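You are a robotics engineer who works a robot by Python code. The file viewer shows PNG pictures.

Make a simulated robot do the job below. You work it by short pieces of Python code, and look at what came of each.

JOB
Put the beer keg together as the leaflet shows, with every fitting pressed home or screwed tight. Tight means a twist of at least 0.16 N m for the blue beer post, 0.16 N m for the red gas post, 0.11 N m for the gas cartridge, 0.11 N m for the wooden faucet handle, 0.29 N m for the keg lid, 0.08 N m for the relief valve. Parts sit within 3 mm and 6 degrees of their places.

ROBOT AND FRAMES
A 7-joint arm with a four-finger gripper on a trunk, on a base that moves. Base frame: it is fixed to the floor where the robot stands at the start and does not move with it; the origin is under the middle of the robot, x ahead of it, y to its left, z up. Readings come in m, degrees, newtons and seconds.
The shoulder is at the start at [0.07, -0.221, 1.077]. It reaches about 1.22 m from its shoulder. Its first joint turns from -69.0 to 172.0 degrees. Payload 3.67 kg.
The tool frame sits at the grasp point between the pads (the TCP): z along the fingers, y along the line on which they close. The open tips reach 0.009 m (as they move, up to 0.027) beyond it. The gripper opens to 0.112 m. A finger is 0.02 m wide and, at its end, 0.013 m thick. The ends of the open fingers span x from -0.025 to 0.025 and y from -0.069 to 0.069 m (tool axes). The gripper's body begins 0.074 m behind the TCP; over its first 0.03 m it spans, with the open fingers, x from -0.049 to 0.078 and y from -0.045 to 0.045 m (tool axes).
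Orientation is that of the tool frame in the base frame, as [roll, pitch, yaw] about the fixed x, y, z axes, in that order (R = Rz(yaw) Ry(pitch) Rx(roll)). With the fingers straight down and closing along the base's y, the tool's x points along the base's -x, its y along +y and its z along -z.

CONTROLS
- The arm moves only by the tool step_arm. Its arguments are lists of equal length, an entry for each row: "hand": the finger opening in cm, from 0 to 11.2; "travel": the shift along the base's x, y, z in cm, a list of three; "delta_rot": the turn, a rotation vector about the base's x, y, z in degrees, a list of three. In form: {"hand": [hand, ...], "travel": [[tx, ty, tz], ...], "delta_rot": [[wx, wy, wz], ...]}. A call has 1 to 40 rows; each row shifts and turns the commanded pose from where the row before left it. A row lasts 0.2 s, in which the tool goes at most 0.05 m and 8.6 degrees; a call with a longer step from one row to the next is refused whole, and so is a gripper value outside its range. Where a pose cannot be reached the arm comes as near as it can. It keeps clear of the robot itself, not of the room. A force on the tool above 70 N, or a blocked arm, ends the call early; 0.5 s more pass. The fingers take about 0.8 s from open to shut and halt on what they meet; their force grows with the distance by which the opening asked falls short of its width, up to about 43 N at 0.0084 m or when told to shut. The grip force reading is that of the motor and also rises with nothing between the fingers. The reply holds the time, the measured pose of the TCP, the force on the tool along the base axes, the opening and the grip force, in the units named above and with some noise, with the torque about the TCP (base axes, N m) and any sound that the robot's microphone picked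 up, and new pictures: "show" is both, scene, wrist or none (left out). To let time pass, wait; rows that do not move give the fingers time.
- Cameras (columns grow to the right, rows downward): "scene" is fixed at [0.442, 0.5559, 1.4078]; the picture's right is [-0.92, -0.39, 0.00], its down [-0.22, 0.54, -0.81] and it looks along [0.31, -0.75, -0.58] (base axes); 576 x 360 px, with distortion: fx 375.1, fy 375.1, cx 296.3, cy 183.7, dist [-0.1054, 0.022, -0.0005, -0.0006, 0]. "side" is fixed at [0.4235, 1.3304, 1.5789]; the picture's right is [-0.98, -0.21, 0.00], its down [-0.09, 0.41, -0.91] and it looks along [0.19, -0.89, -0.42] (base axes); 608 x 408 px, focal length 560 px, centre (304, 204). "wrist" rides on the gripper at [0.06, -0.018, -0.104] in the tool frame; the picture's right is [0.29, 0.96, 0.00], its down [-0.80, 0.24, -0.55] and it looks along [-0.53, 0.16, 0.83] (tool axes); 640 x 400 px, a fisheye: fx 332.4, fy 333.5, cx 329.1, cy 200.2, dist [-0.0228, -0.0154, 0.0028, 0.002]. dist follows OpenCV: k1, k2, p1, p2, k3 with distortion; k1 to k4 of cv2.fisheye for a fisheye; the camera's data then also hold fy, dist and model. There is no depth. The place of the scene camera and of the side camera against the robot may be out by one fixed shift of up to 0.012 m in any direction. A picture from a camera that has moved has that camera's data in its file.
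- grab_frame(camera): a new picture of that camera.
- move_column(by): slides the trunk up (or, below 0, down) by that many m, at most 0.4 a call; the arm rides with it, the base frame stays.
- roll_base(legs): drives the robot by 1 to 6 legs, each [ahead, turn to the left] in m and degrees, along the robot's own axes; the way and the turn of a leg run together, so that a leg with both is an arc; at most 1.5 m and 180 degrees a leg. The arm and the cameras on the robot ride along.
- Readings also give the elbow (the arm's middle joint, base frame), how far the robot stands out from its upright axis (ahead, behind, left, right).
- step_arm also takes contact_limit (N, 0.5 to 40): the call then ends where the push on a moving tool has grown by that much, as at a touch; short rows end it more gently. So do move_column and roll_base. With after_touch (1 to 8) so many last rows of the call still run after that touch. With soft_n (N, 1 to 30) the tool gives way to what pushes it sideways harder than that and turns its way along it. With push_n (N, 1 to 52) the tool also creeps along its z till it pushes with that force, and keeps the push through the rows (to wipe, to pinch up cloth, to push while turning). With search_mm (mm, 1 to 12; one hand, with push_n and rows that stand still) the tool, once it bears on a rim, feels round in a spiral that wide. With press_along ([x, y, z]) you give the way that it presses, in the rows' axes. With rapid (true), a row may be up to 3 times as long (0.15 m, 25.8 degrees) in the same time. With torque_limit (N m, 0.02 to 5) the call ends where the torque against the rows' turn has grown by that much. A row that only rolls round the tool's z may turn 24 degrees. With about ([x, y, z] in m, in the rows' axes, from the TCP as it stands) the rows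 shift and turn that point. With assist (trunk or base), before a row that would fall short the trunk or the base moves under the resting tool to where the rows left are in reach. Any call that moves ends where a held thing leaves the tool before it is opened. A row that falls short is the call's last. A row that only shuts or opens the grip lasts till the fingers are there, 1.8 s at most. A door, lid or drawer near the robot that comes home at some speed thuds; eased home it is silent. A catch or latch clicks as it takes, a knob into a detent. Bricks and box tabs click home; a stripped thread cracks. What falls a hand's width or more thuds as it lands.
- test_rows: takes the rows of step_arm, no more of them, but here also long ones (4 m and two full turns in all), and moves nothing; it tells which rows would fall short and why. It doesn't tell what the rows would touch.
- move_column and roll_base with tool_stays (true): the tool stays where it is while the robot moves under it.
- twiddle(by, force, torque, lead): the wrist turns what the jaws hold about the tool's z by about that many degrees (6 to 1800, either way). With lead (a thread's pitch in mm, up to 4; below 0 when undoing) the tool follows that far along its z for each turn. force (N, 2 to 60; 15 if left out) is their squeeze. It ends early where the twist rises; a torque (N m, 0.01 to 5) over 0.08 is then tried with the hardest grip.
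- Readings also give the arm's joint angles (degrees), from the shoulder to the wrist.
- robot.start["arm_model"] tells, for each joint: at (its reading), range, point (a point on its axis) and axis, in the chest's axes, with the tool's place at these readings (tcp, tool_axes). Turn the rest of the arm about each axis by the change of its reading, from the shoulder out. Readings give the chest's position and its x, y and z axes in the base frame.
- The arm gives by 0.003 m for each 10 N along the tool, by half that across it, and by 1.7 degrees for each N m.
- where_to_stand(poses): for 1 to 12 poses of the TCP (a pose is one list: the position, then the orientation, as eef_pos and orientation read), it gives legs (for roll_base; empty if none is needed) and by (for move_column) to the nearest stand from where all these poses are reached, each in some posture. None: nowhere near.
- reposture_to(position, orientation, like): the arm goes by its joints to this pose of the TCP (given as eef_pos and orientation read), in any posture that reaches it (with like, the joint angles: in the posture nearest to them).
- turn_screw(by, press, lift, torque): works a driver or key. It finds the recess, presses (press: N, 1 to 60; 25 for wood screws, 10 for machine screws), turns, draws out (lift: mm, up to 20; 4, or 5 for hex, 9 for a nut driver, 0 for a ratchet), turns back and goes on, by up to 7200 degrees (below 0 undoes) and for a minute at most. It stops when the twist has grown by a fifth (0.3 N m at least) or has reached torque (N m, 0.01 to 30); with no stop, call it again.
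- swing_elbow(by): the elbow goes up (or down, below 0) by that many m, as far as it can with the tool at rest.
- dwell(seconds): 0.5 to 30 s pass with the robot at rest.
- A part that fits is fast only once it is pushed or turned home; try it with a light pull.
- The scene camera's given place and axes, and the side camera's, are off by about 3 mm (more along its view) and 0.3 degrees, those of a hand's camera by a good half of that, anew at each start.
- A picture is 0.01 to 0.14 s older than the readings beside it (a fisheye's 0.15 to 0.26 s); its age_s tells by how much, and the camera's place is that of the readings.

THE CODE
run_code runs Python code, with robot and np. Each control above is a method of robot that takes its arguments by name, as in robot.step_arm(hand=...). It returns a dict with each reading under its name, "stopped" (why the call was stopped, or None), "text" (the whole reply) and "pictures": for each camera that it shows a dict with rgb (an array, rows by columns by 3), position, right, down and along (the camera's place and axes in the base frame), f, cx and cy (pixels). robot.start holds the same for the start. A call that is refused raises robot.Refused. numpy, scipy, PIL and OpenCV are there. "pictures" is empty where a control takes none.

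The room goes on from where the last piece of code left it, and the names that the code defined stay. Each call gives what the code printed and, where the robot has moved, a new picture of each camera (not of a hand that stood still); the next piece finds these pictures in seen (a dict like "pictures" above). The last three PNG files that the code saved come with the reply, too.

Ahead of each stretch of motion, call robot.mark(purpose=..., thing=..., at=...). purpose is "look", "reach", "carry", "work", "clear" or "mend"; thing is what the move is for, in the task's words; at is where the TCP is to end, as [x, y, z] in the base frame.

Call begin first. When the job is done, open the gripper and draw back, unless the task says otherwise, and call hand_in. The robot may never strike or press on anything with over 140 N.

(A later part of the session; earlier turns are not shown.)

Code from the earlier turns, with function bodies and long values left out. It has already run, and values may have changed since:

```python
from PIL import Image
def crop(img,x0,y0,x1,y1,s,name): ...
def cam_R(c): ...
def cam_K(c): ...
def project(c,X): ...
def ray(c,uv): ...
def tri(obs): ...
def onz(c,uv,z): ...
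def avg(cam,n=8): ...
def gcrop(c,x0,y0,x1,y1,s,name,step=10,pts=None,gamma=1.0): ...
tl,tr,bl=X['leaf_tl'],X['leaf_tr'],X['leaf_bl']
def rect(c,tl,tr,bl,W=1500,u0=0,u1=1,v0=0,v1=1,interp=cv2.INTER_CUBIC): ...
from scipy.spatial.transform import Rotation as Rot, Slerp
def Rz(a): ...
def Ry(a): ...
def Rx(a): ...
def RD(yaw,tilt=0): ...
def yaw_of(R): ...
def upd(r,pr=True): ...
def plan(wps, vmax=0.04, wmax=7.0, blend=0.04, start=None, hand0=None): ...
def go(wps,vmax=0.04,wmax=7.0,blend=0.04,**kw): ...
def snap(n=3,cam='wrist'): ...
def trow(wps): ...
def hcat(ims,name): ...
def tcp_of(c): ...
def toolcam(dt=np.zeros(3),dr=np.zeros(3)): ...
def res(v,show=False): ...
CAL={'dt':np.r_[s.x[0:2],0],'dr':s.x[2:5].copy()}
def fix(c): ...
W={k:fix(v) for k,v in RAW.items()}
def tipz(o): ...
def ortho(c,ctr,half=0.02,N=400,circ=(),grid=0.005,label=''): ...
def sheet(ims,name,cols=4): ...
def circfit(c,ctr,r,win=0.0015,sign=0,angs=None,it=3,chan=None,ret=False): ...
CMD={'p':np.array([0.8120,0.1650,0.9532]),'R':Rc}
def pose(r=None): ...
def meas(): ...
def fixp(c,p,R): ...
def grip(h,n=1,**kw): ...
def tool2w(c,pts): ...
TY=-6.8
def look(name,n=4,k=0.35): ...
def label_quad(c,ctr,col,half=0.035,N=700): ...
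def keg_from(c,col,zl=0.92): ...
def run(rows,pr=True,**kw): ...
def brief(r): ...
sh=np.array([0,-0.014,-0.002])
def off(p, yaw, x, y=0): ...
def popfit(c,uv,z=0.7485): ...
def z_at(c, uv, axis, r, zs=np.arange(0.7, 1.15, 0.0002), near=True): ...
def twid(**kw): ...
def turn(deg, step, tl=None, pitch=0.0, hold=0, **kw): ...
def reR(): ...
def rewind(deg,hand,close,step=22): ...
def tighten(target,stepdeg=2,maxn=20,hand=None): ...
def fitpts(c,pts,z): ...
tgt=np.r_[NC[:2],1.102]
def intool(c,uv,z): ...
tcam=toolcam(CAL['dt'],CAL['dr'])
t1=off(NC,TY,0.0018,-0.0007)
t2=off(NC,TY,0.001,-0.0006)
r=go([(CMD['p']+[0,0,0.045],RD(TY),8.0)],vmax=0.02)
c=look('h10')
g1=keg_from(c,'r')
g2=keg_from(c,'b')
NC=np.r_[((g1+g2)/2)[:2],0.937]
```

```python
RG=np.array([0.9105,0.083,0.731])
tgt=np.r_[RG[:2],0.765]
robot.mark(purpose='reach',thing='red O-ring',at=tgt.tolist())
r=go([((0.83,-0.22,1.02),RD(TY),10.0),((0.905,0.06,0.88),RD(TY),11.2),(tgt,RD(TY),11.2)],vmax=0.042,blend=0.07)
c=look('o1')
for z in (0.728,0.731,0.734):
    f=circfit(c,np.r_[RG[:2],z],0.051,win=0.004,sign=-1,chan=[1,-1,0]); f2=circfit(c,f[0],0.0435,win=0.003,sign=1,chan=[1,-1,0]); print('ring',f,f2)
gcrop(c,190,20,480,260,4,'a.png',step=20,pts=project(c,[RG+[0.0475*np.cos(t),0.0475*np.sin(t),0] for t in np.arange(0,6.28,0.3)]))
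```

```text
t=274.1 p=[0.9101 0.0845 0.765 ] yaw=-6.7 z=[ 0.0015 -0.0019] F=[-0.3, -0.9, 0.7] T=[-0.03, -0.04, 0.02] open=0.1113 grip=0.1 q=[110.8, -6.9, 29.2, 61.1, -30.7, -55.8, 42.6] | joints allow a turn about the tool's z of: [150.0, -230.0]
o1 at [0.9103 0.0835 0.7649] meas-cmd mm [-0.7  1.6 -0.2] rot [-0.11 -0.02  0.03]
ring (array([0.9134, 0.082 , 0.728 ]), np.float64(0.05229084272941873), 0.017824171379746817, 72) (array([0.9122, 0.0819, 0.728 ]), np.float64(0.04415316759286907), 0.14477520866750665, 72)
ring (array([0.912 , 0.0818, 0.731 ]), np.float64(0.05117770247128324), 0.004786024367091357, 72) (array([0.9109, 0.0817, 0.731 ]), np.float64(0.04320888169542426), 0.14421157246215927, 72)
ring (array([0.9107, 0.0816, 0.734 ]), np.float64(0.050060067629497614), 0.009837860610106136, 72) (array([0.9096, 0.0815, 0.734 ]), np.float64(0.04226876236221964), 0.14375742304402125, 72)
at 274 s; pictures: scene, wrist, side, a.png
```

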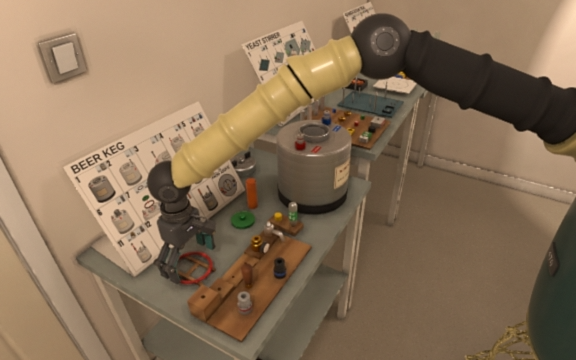

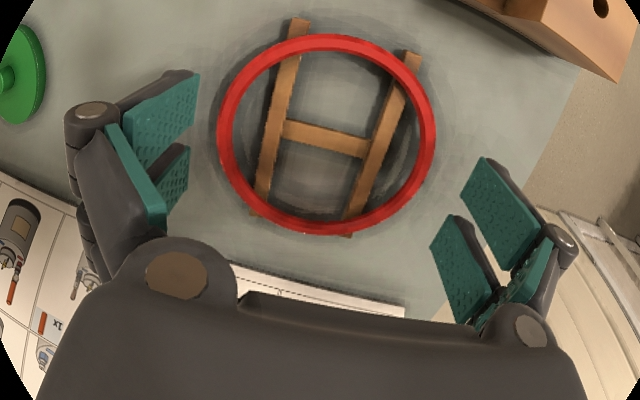

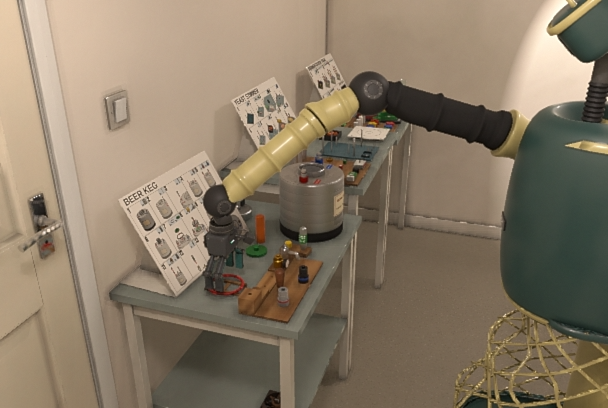

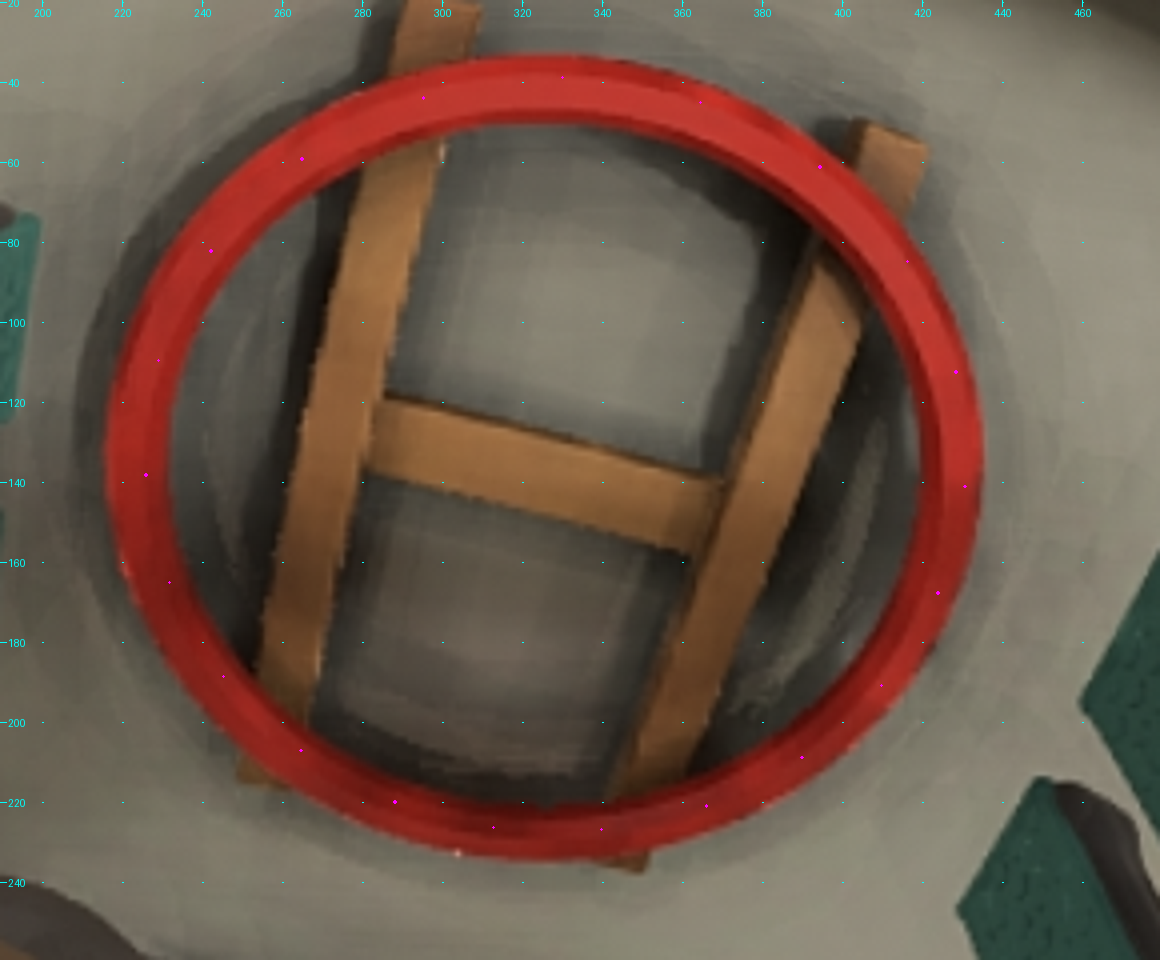

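```python
p=np.array([0.9121,0.0818,0.738])
robot.mark(purpose='reach',thing='red O-ring',at=p.tolist())
r=go([(p+[0,0,0.012],RD(TY),11.2),(p,RD(TY),11.2)],vmax=0.01)
r=grip(9.6)
c=look('o2')
robot.mark(purpose='carry',thing='red O-ring',at=[NC[0],NC[1],0.985])
r=go([(CMD['p']+[0,0,0.025],RD(TY),None)],vmax=0.012)
c=look('o3')
tcam=toolcam(CAL['dt'],CAL['dr']); tcam['rgb']=c['rgb']
for z in (0.006,0.008,0.01):
    f=circfit(tcam,[0,0,z],0.0515,win=0.003,sign=-1,chan=[1,-1,0],angs=np.r_[-50:50:3,130:230:3]); f2=circfit(tcam,f[0],0.0438,win=0.003,sign=1,chan=[1,-1,0],angs=np.r_[-50:230:3]); print('ring',f,f2)
gcrop(c,170,20,500,300,3,'a.png',step=20)
```

```text
t=275.4 p=[0.9124 0.0797 0.7383] yaw=-6.7 z=[ 0.0033 -0.0021] F=[0.5, -0.2, -0.4] T=[-0.01, 0.0, 0.0] open=0.1113 grip=0.1 q=[108.7, -7.2, 28.3, 60.0, -30.8, -54.6, 42.2] | joints allow a turn about the tool's z of: [150.0, -230.0]
t=276.2 p=[0.9127 0.0808 0.7379] yaw=-6.8 z=[ 0.0015 -0.0019] F=[-1.0, -0.4, 0.4] T=[0.06, 0.02, -0.02] open=0.0995 grip=11.6 q=[108.8, -7.1, 28.4, 60.1, -30.8, -54.5, 42.2] | mean force: [-0.34, 0.4, 0.47] | joints allow a turn about the tool's z of: [150.0, -230.0]
o2 at [0.9122 0.0815 0.7379] meas-cmd mm [ 0.4 -0.8 -0.3] rot [-0.07 -0.06 -0.01]
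t=277.4 p=[0.9128 0.0816 0.7619] yaw=-6.8 z=[ 0.0013 -0.0037] F=[-0.4, 0.3, 0.0] T=[0.02, 0.03, -0.02] open=0.0995 grip=12.6 q=[110.3, -6.4, 29.7, 60.7, -31.5, -56.0, 42.7] | joints allow a turn about the tool's z of: [150.0, -230.0]
o3 at [0.9123 0.0815 0.7627] meas-cmd mm [ 0.2 -0.2 -0.4] rot [-0.15 -0.08 -0.01]
ring (array([ 0.001 , -0.0001,  0.006 ]), np.float64(0.050713133014559965), 0.008425239549390146, 68) (array([ 0.0024, -0.0004,  0.006 ]), np.float64(0.042418168498218584), 0.14838913282075664, 94)
ring (array([-0.    ,  0.0003,  0.008 ]), np.float64(0.05163800152317731), 0.007071243831490576, 68) (array([ 0.0014, -0.0001,  0.008 ]), np.float64(0.043185760989913835), 0.14452214729693616, 94)
ring (array([-0.0011,  0.0006,  0.01  ]), np.float64(0.052558786416831094), 0.008733411895760906, 68) (array([0.0003, 0.0003, 0.01  ]), np.float64(0.04395587485231361), 0.1452047402372529, 94)
at 277 s; pictures: scene, wrist, side, a.png
```

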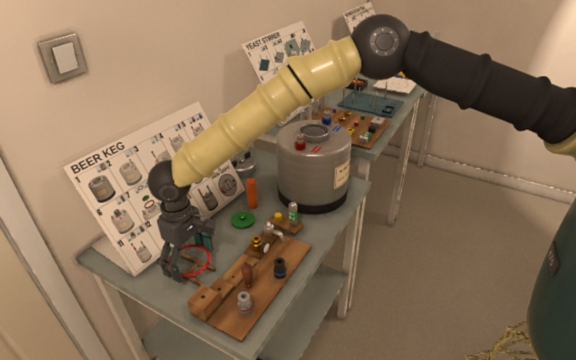

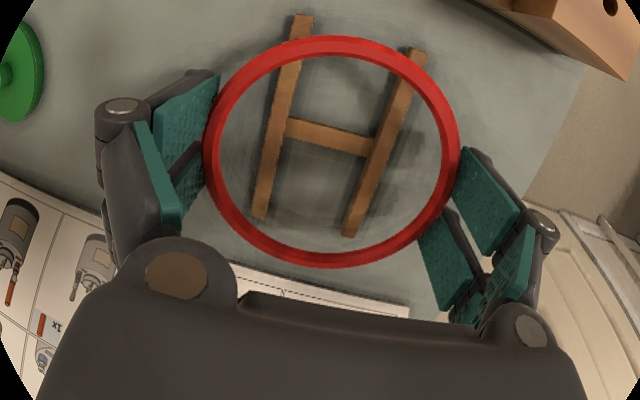

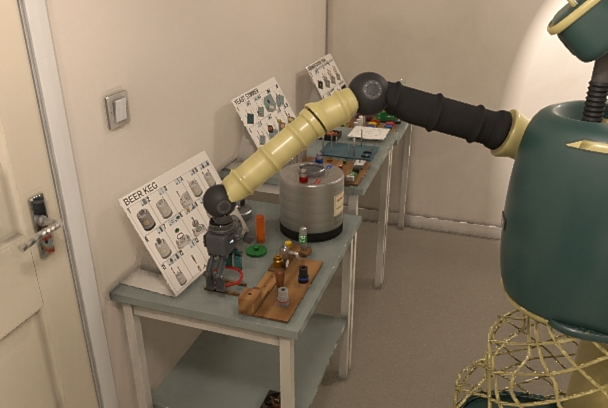

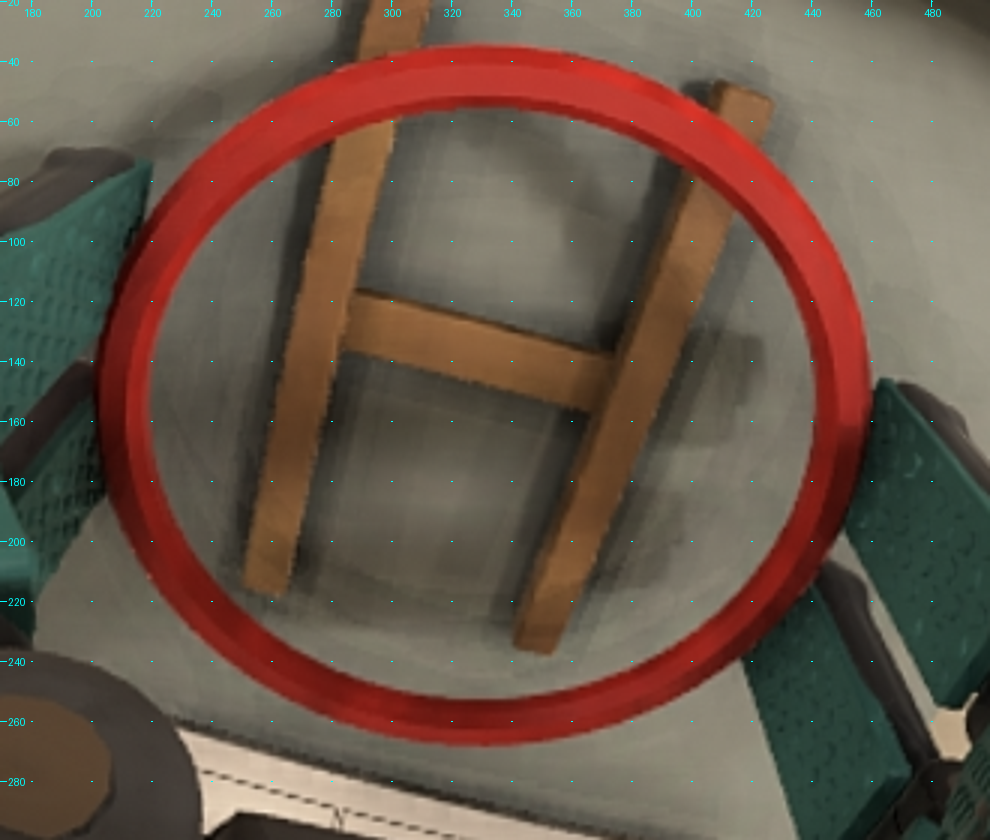

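```python
RY=-96.0
tgt=np.r_[NC[:2],0.975]
r=go([((0.905,0.06,0.87),RD(-15),None),((0.85,-0.20,1.01),RD(-65),None),((0.775,-0.32,1.0),RD(RY),None),(tgt,RD(RY),None)],vmax=0.04,wmax=8,blend=0.06)
c=look('o4')
for z in (0.936,0.938,0.94):
    print(z,circfit(c,np.r_[NC[:2],z],0.0428,win=0.0022,sign=-1),circfit(c,np.r_[NC[:2],z],0.0402,win=0.002,sign=1),circfit(c,np.r_[NC[:2],z-0.005],0.029,win=0.0015,sign=1))
gcrop(c,190,10,480,280,4,'a.png',step=20,pts=project(c,[np.r_[NC[:2],z]+[r_*np.cos(t),r_*np.sin(t),0] for t in np.arange(0,6.28,0.3) for r_,z in((0.029,0.933),(0.043,0.938))]))
```

```text
t=281.2 p=[ 0.752  -0.3242  0.975 ] yaw=-96.2 z=[ 0.0017 -0.0002] F=[0.6, 0.4, -0.1] T=[0.01, -0.01, 0.02] open=0.0995 grip=12.0 q=[148.0, 12.7, 0.1, 100.1, -14.6, -48.0, 99.3] | joints allow a turn about the tool's z of: [110.0, -310.0]
o4 at [ 0.752  -0.3253  0.9748] meas-cmd mm [ 0.2  1.8 -0.6] rot [ 0.04 -0.13 -0.21]
0.936 (array([ 0.7515, -0.327 ,  0.936 ]), np.float64(0.04309467094708982), 0.22612686256545667, 68) (array([ 0.7515, -0.3267,  0.936 ]), np.float64(0.0392235693417304), 0.148900411617435, 69) (array([ 0.7519, -0.326 ,  0.931 ]), np.float64(0.029319238794425776), 0.2540232068888957, 56)
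0.938 (array([ 0.7514, -0.3261,  0.938 ]), np.float64(0.04248959265304066), 0.22268647223210383, 68) (array([ 0.7514, -0.3259,  0.938 ]), np.float64(0.038698461208126124), 0.14979504618257977, 70) (array([ 0.7518, -0.3252,  0.933 ]), np.float64(0.028919340023307673), 0.21501058927639663, 55)
0.94 (array([ 0.7512, -0.3252,  0.94  ]), np.float64(0.04189406289524617), 0.21583266047565594, 68) (array([ 0.7512, -0.325 ,  0.94  ]), np.float64(0.038163672916835055), 0.1726289042509148, 70) (array([ 0.7505, -0.326 ,  0.935 ]), np.float64(0.02999847528006668), 0.545324457053159, 55)
at 281 s; pictures: scene, wrist, side, a.png
```

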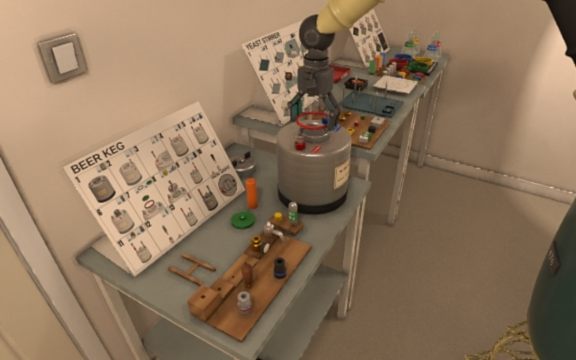

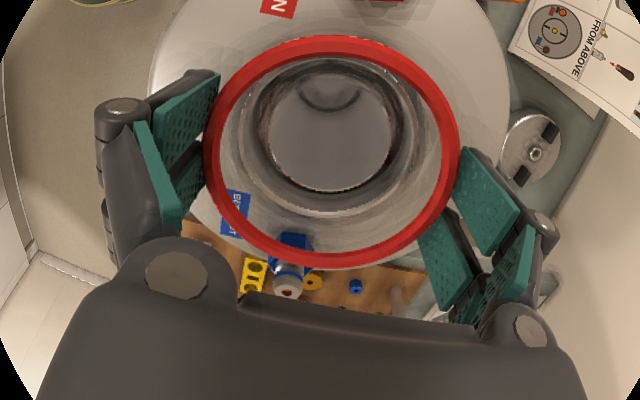

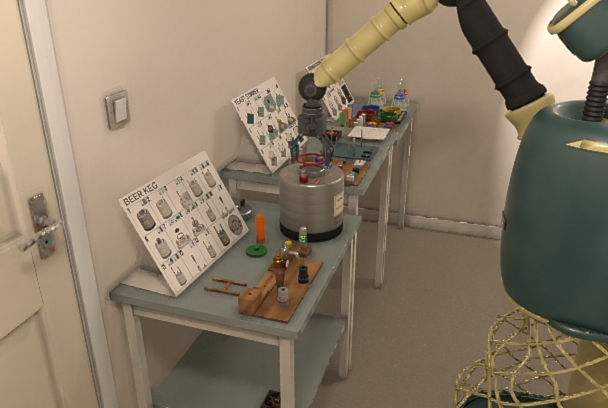

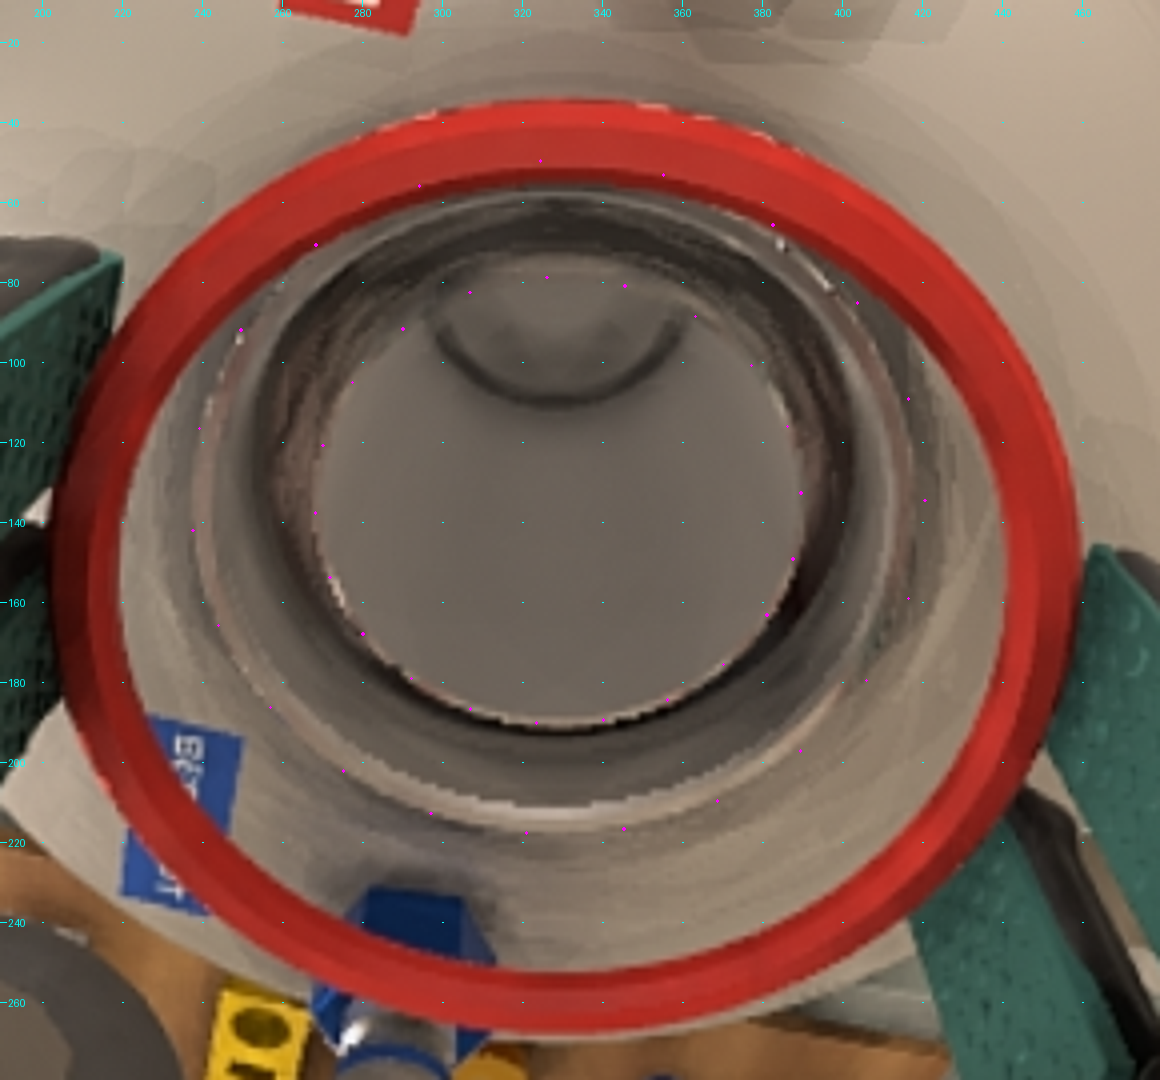

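```python
t=off([0.7515,-0.3265,0],RY,0.0005,0.0001)
robot.mark(purpose='carry',thing='red O-ring',at=[t[0],t[1],0.934])
r=go([((t[0],t[1],0.954),RD(RY),None)],vmax=0.009)
c=look('o5')
f=circfit(c,[0.7515,-0.3265,0.937],0.0428,win=0.0015,sign=-1); f2=circfit(c,[0.7518,-0.3255,0.932],0.0291,win=0.0015,sign=1); print(f,f2,c['R'].T@(f[0]-c['P']),c['R'].T@(f2[0]-c['P']))
r=go([((t[0],t[1],0.928),RD(RY),None)],vmax=0.003,contact_limit=5)
c=look('o6')
hcat([gcrop(W['o5'],190,10,480,280,3,None,step=20),gcrop(c,190,10,480,280,3,None,step=20)],'a.png')
```

```text
t=282.4 p=[ 0.7501 -0.3285  0.9536] yaw=-96.2 z=[-0.  0.] F=[0.6, 0.4, -0.7] T=[-0.02, 0.0, 0.0] open=0.0995 grip=12.2 q=[146.6, 12.8, -0.3, 100.6, -14.7, -46.1, 99.0] | joints allow a turn about the tool's z of: [110.0, -310.0]
o5 at [ 0.751  -0.3272  0.9539] meas-cmd mm [-0.9 -0.6 -0.2] rot [ 0.05 -0.04 -0.17]
(array([ 0.7502, -0.3272,  0.937 ]), np.float64(0.04292037841634607), 0.3303726658271597, 57) (array([ 0.7521, -0.3246,  0.932 ]), np.float64(0.029432004879558927), 0.36677646377902484, 60) [-0.0001 -0.0009  0.0169] [0.0027 0.0007 0.0219]
t=284.8 p=[ 0.7529 -0.3271  0.9355] yaw=-96.2 z=[-0.  0.] F=[0.2, 0.3, 2.2] T=[0.05, 0.01, 0.0] open=0.0995 grip=12.1 q=[145.1, 12.6, -0.5, 100.8, -14.4, -44.5, 98.8] | joints allow a turn about the tool's z of: [110.0, -310.0] | stopped in row 10: the force on the tool changed by as much as was asked; the commanded pose now lies on the row's line, as far along as the tool got
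  rebased [ 0.7513 -0.327   0.935 ] meas [ 0.7522 -0.3275  0.935 ]
o6 at [ 0.7516 -0.3272  0.935 ] meas-cmd mm [ 0.9 -0.5  0. ] rot [ 0.05  0.   -0.18]
at 285 s; pictures: scene, wrist, side, a.png
```

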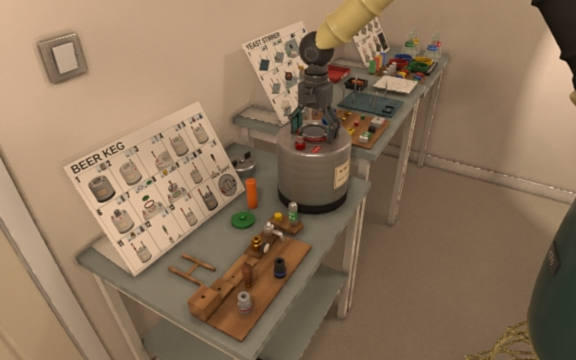

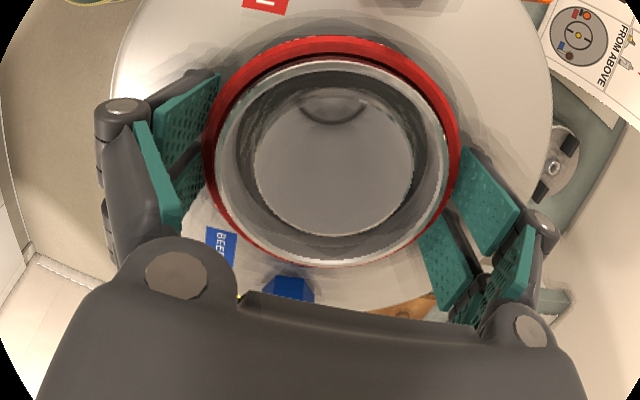

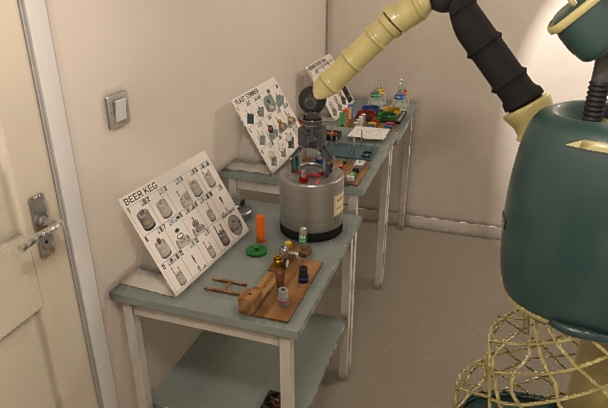

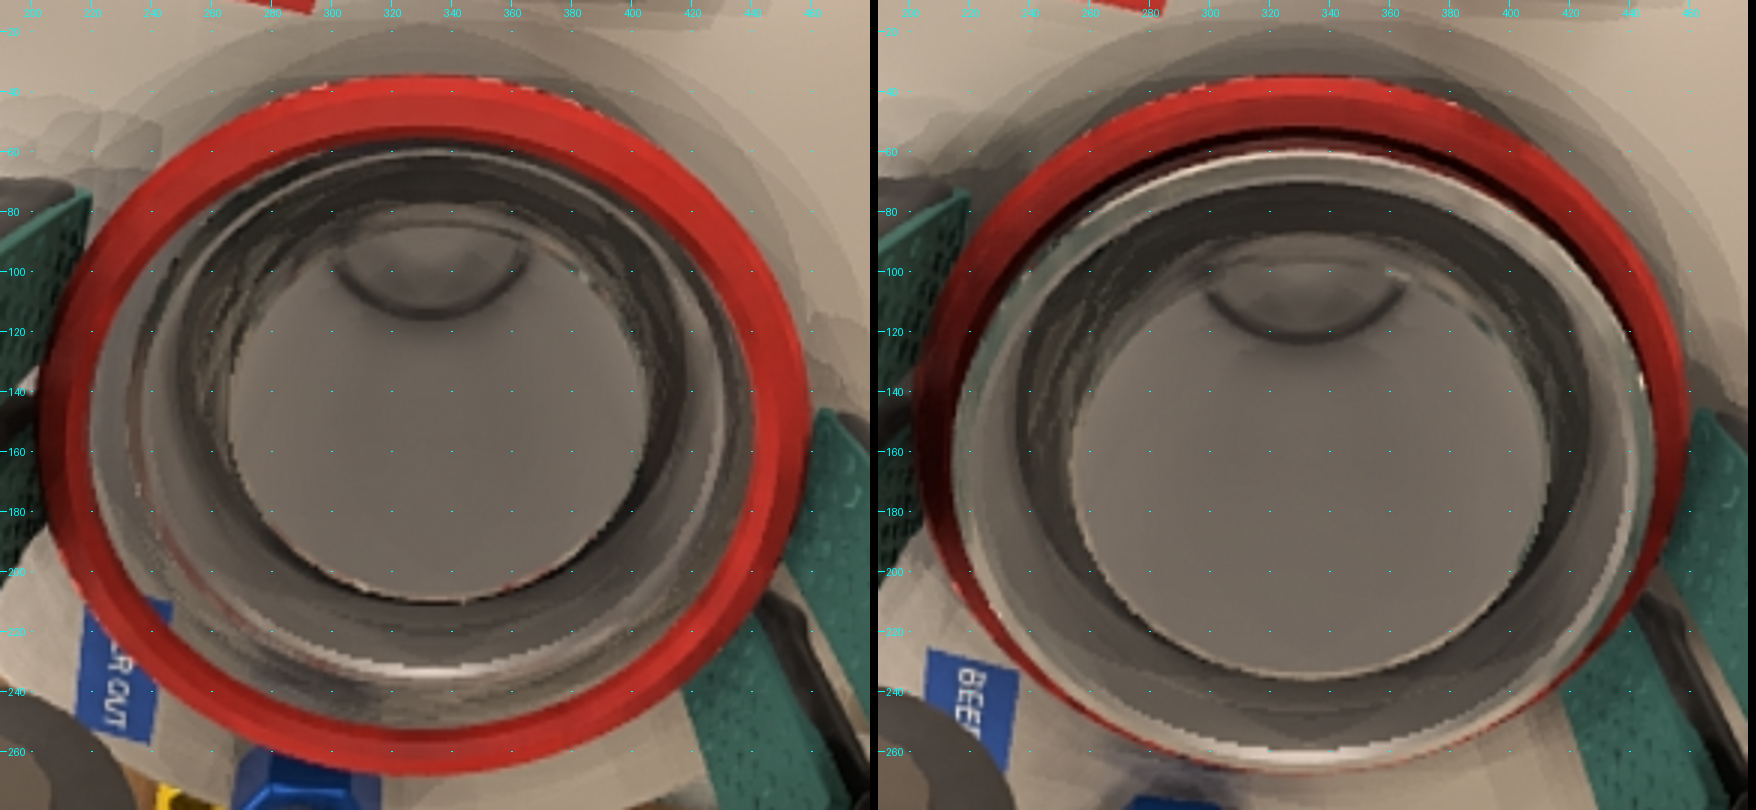

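```python
robot.mark(purpose='clear',thing='red O-ring',at=(CMD['p']+[0,0,0.06]).tolist())
r=grip(11.0,n=2)
r=go([(CMD['p']+[0,0,0.06],RD(RY),10.5)],vmax=0.025)
c=look('o7')
for z in (0.9215,0.9235,0.9255,0.9275):
    print(z,circfit(c,np.r_[NC[:2],z],0.0515,win=0.002,sign=-1,chan=[1,-1,0],angs=np.arange(-20,200,4)))
print(circfit(c,[0.7515,-0.3265,0.937],0.0428,win=0.0015,sign=-1))
gcrop(c,210,0,450,220,4,'a.png',step=20)
ims=[Image.fromarray(rect(W[k],tl+sh,tr+sh,bl+sh,W=520,u0=0.78,u1=1.0,v0=0.68,v1=1.0)) for k in('o6','h5','h3')]
hcat(ims,'b.png')
ims=[Image.fromarray(rect(W[k],tl+sh,tr+sh,bl+sh,W=520,u0=0.59,u1=0.81,v0=0.38,v1=1.0)) for k in('h5','h3','r8')]
hcat(ims,'c.png')
```

```text
t=285.6 p=[ 0.7526 -0.3266  0.9351] yaw=-96.2 z=[-0.  0.] F=[0.7, -0.3, 0.9] T=[0.0, 0.0, -0.01] open=0.11 grip=0.1 q=[145.1, 12.6, -0.5, 100.9, -14.4, -44.4, 98.8] | mean force: [-0.02, 0.05, 0.79] | joints allow a turn about the tool's z of: [110.0, -310.0]
t=286.9 p=[ 0.7508 -0.3281  0.9955] yaw=-96.2 z=[0.0002 0.0017] F=[-0.4, -0.4, 0.5] T=[0.01, 0.05, -0.02] open=0.1054 grip=0.0 q=[149.4, 12.4, -0.4, 99.5, -13.7, -50.0, 98.3] | joints allow a turn about the tool's z of: [110.0, -310.0]
o7 at [ 0.7514 -0.3274  0.9949] meas-cmd mm [-0.6 -0.6 -0.3] rot [ 0.16 -0.04 -0.15]
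0.9215 (array([ 0.7526, -0.3279,  0.9215]), np.float64(0.051588737507356146), 0.013466849688351101, 55)
0.9235 (array([ 0.7524, -0.3272,  0.9235]), np.float64(0.051008350416170294), 0.08436157536016037, 55)
0.9255 (array([ 0.7523, -0.3265,  0.9255]), np.float64(0.05042827602300213), 0.011489191641532448, 55)
0.9275 (array([ 0.7521, -0.3258,  0.9275]), np.float64(0.049848417158964084), 0.010643372440680143, 55)
(array([ 0.7528, -0.3265,  0.937 ]), np.float64(0.04289764870901966), 0.11240195797976305, 72)
at 287 s; pictures: scene, wrist, side, a.png, b.png, c.png
```

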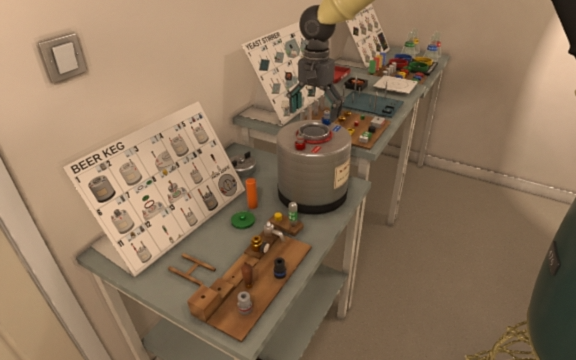

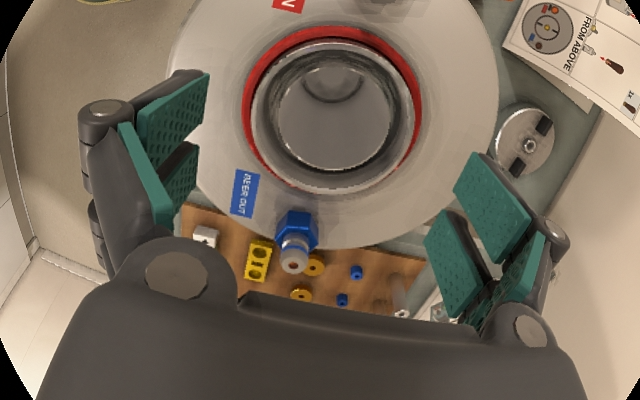

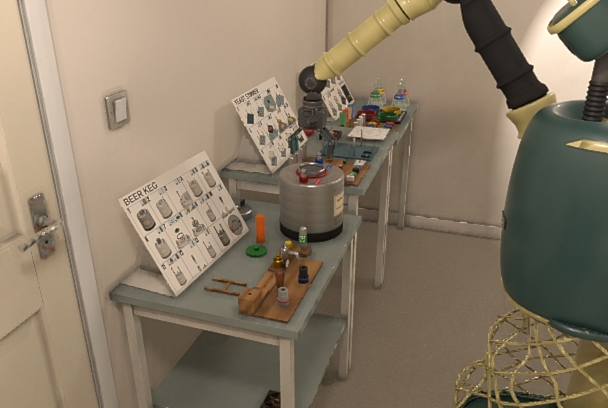

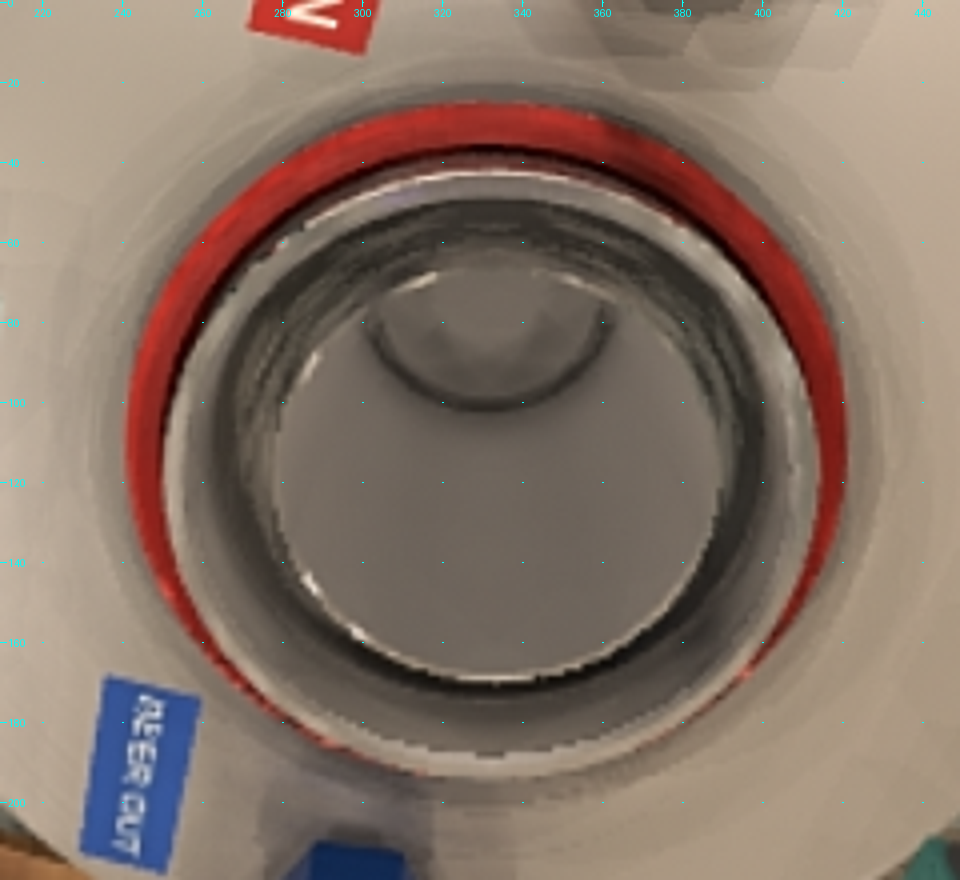

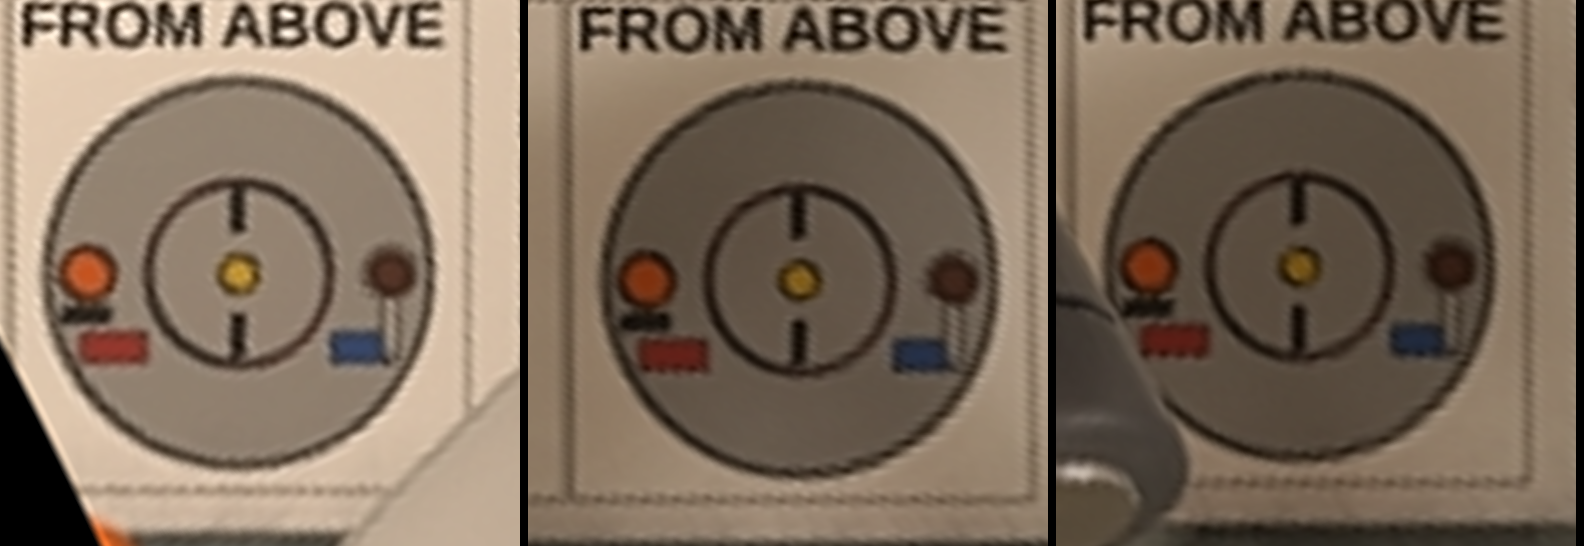

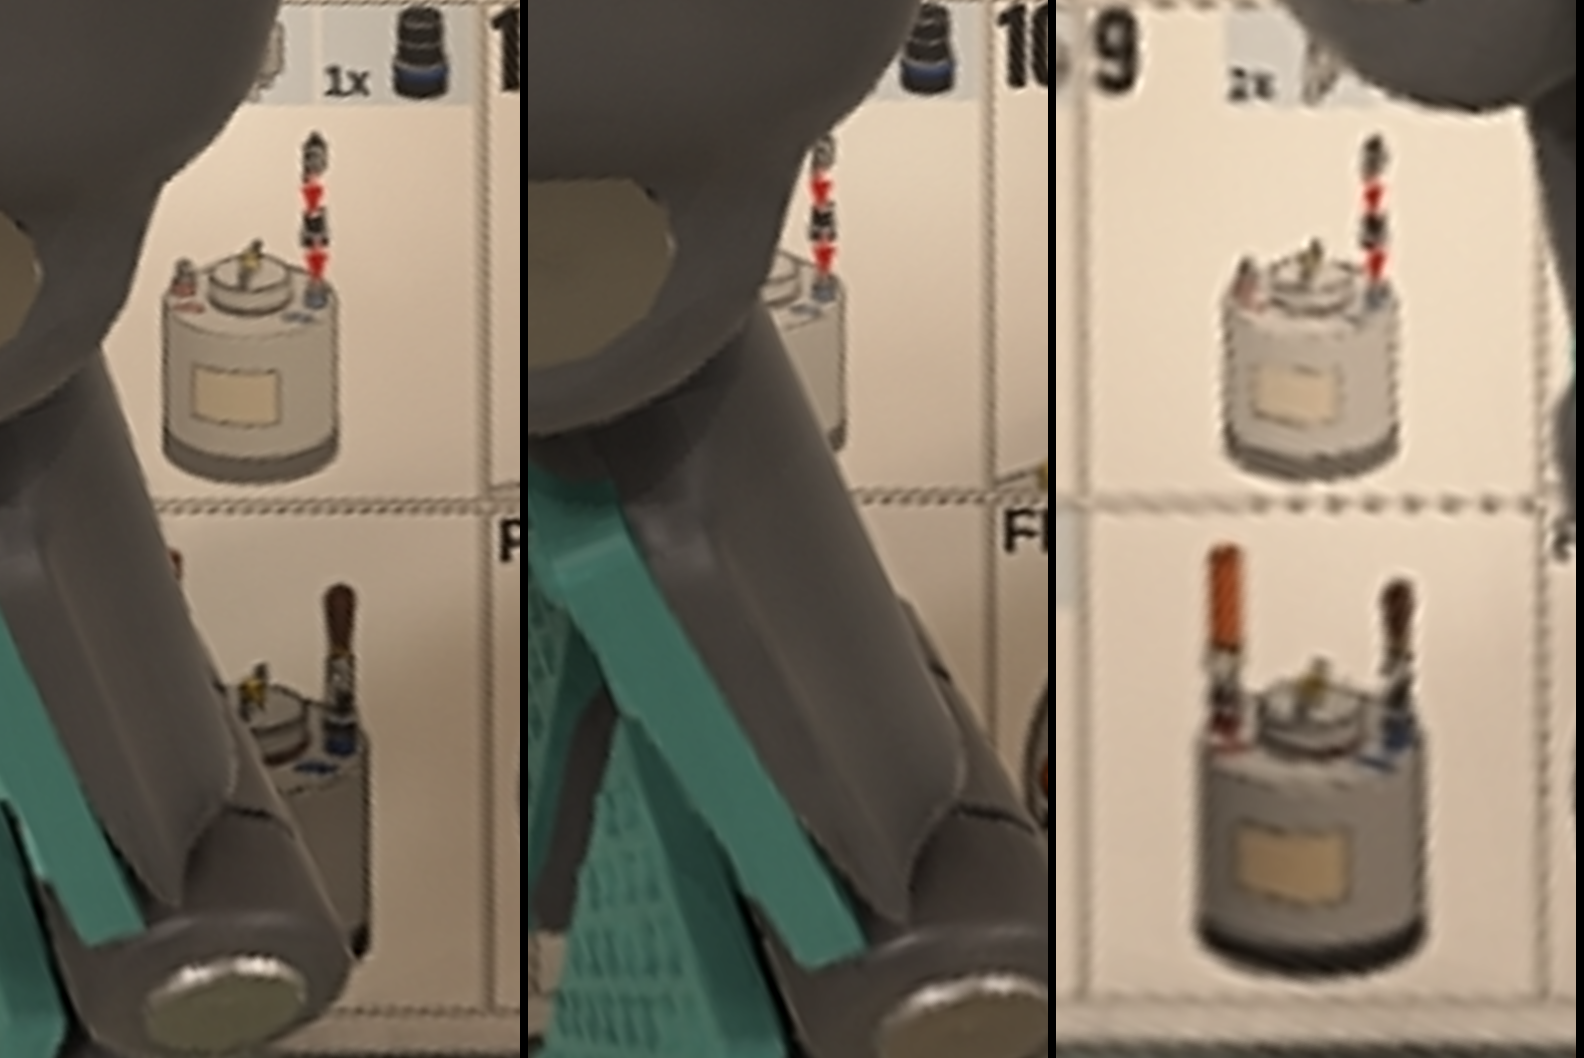

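```python
O2={'boss':[('o7',(531,146.5)),('h10',(275.5,245.5)),('t8',(294.5,278.3)),('p7',(331,258)),('o4',(535.5,154))]}
ims=[]
for k,uv in O2['boss']:
    ims.append(gcrop(W[k],int(uv[0])-45,int(uv[1])-45,int(uv[0])+45,int(uv[1])+45,5,None,step=10))
ims.append(gcrop(W['h3'],0,100,90,190,5,None,step=10)); ims.append(gcrop(W['h2'],0,125,90,215,5,None,step=10)); ims.append(gcrop(W['u1'],10,270,100,360,5,None,step=10))
sheet(ims,'a.png',4)
B,e=tri([(W[a],uv) for a,uv in O2['boss']]); print(B,e)
sheet([ortho(W[k],B+[0,0,-0.005],0.06,400,grid=0.01,label=k) for k in('o7','h10','t8','p7','o4','h2')],'b.png',3)
```

```text
[ 1.0183 -0.3602  0.759 ] [array([-1.4, -0.8]), array([-0.7,  1.2]), array([-1. ,  0.1]), array([ 1.1, -0.3]), array([ 0.6, -0.3])]
at 287 s; pictures: a.png, b.png
```

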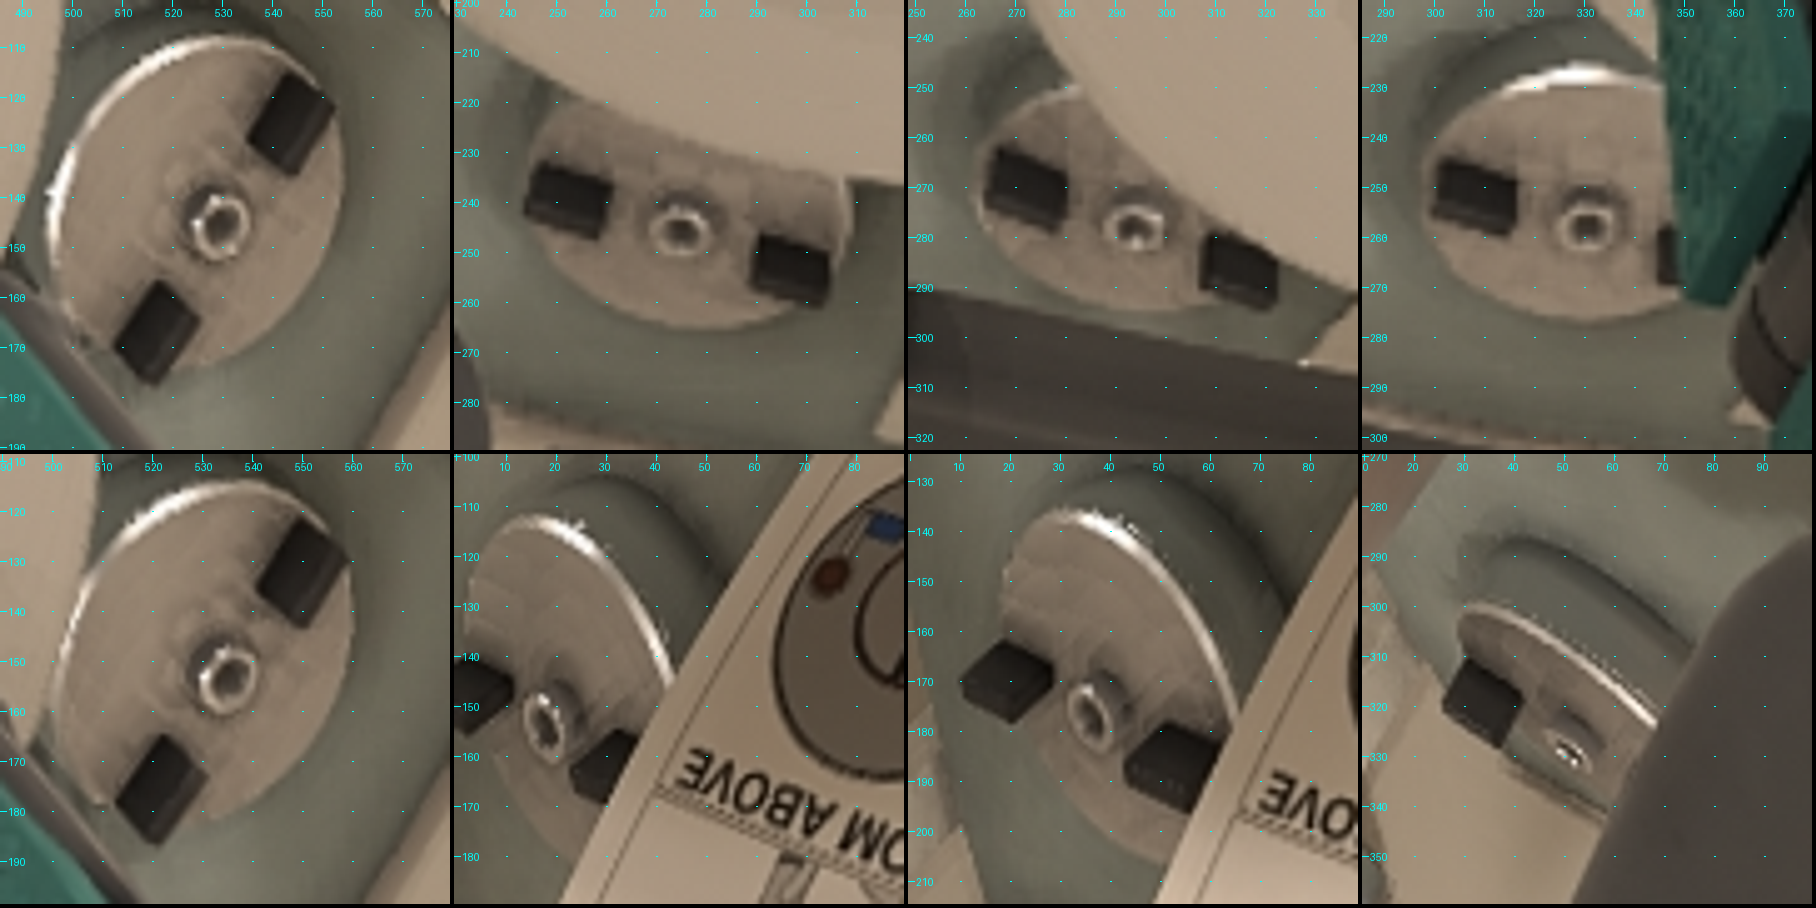

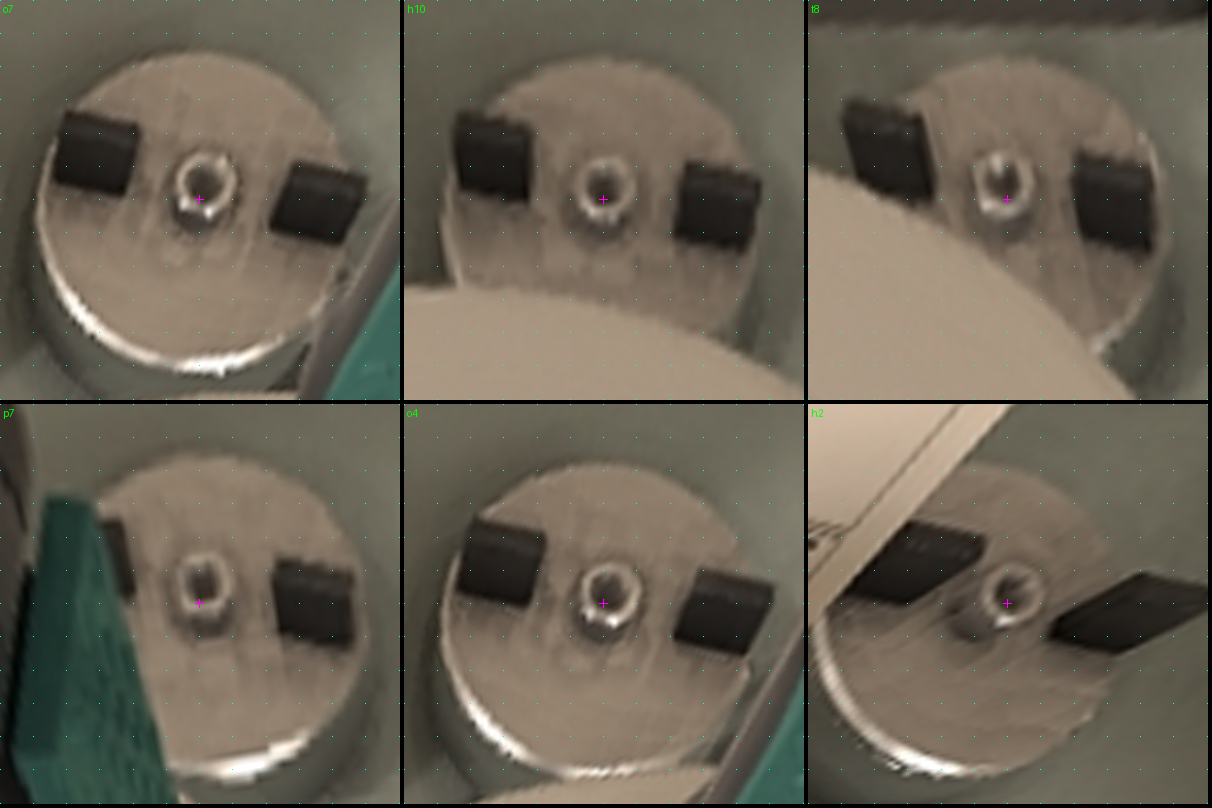

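```python
GC=np.array([0.8843,-0.1272,0.737])
tgt=np.r_[GC[:2],0.775]; GY=-35
robot.mark(purpose='reach',thing='green filter cap',at=tgt.tolist())
r=go([((0.82,-0.22,1.01),RD(-72),7.0),((0.882,-0.128,0.88),RD(-42),3.2),(tgt,RD(GY),3.2)],vmax=0.04,wmax=8,blend=0.06)
c=look('g1')
for z in (0.734,0.737,0.74):
    print(z,circfit(c,np.r_[GC[:2],z],0.007,win=0.003,sign=0),circfit(c,np.r_[GC[:2],z-0.011],0.033,win=0.003,sign=-1,chan=[-1,1,0],angs=np.r_[-90:0:4,100:200:4]))
gcrop(c,240,40,430,220,6,'a.png',step=10,pts=project(c,tool2w(c,[[0,0,z] for z in (0.027,0.038,0.049)])),gamma=0.8)
```

```text
t=289.7 p=[ 0.8866 -0.1271  0.7762] yaw=-34.9 z=[-0. -0.] F=[-0.5, -0.2, 0.3] T=[0.03, 0.0, 0.0] open=0.0314 grip=0.1 q=[119.1, 6.3, 19.8, 77.6, -28.4, -47.1, 59.7] | joints allow a turn about the tool's z of: [150.0, -250.0]
g1 at [ 0.8851 -0.1272  0.7752] meas-cmd mm [ 2.2 -0.   0.5] rot [-0.07  0.09  0.1 ]
0.734 (array([ 0.8858, -0.1279,  0.734 ]), np.float64(0.008228270986861339), 0.2905042616962242, 72) (array([ 0.8854, -0.1279,  0.723 ]), np.float64(0.03450639689180463), 0.13136726928974357, 43)
0.737 (array([ 0.8846, -0.1275,  0.737 ]), np.float64(0.00806293541359151), 0.29485324299174986, 72) (array([ 0.8843, -0.1275,  0.726 ]), np.float64(0.03382980215181124), 0.15132778044775475, 43)
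0.74 (array([ 0.8834, -0.1271,  0.74  ]), np.float64(0.007903839110646283), 0.17416613073422715, 72) (array([ 0.8832, -0.1271,  0.729 ]), np.float64(0.03317451979877486), 0.12332221694551573, 44)
at 290 s; pictures: scene, wrist, side, a.png
```

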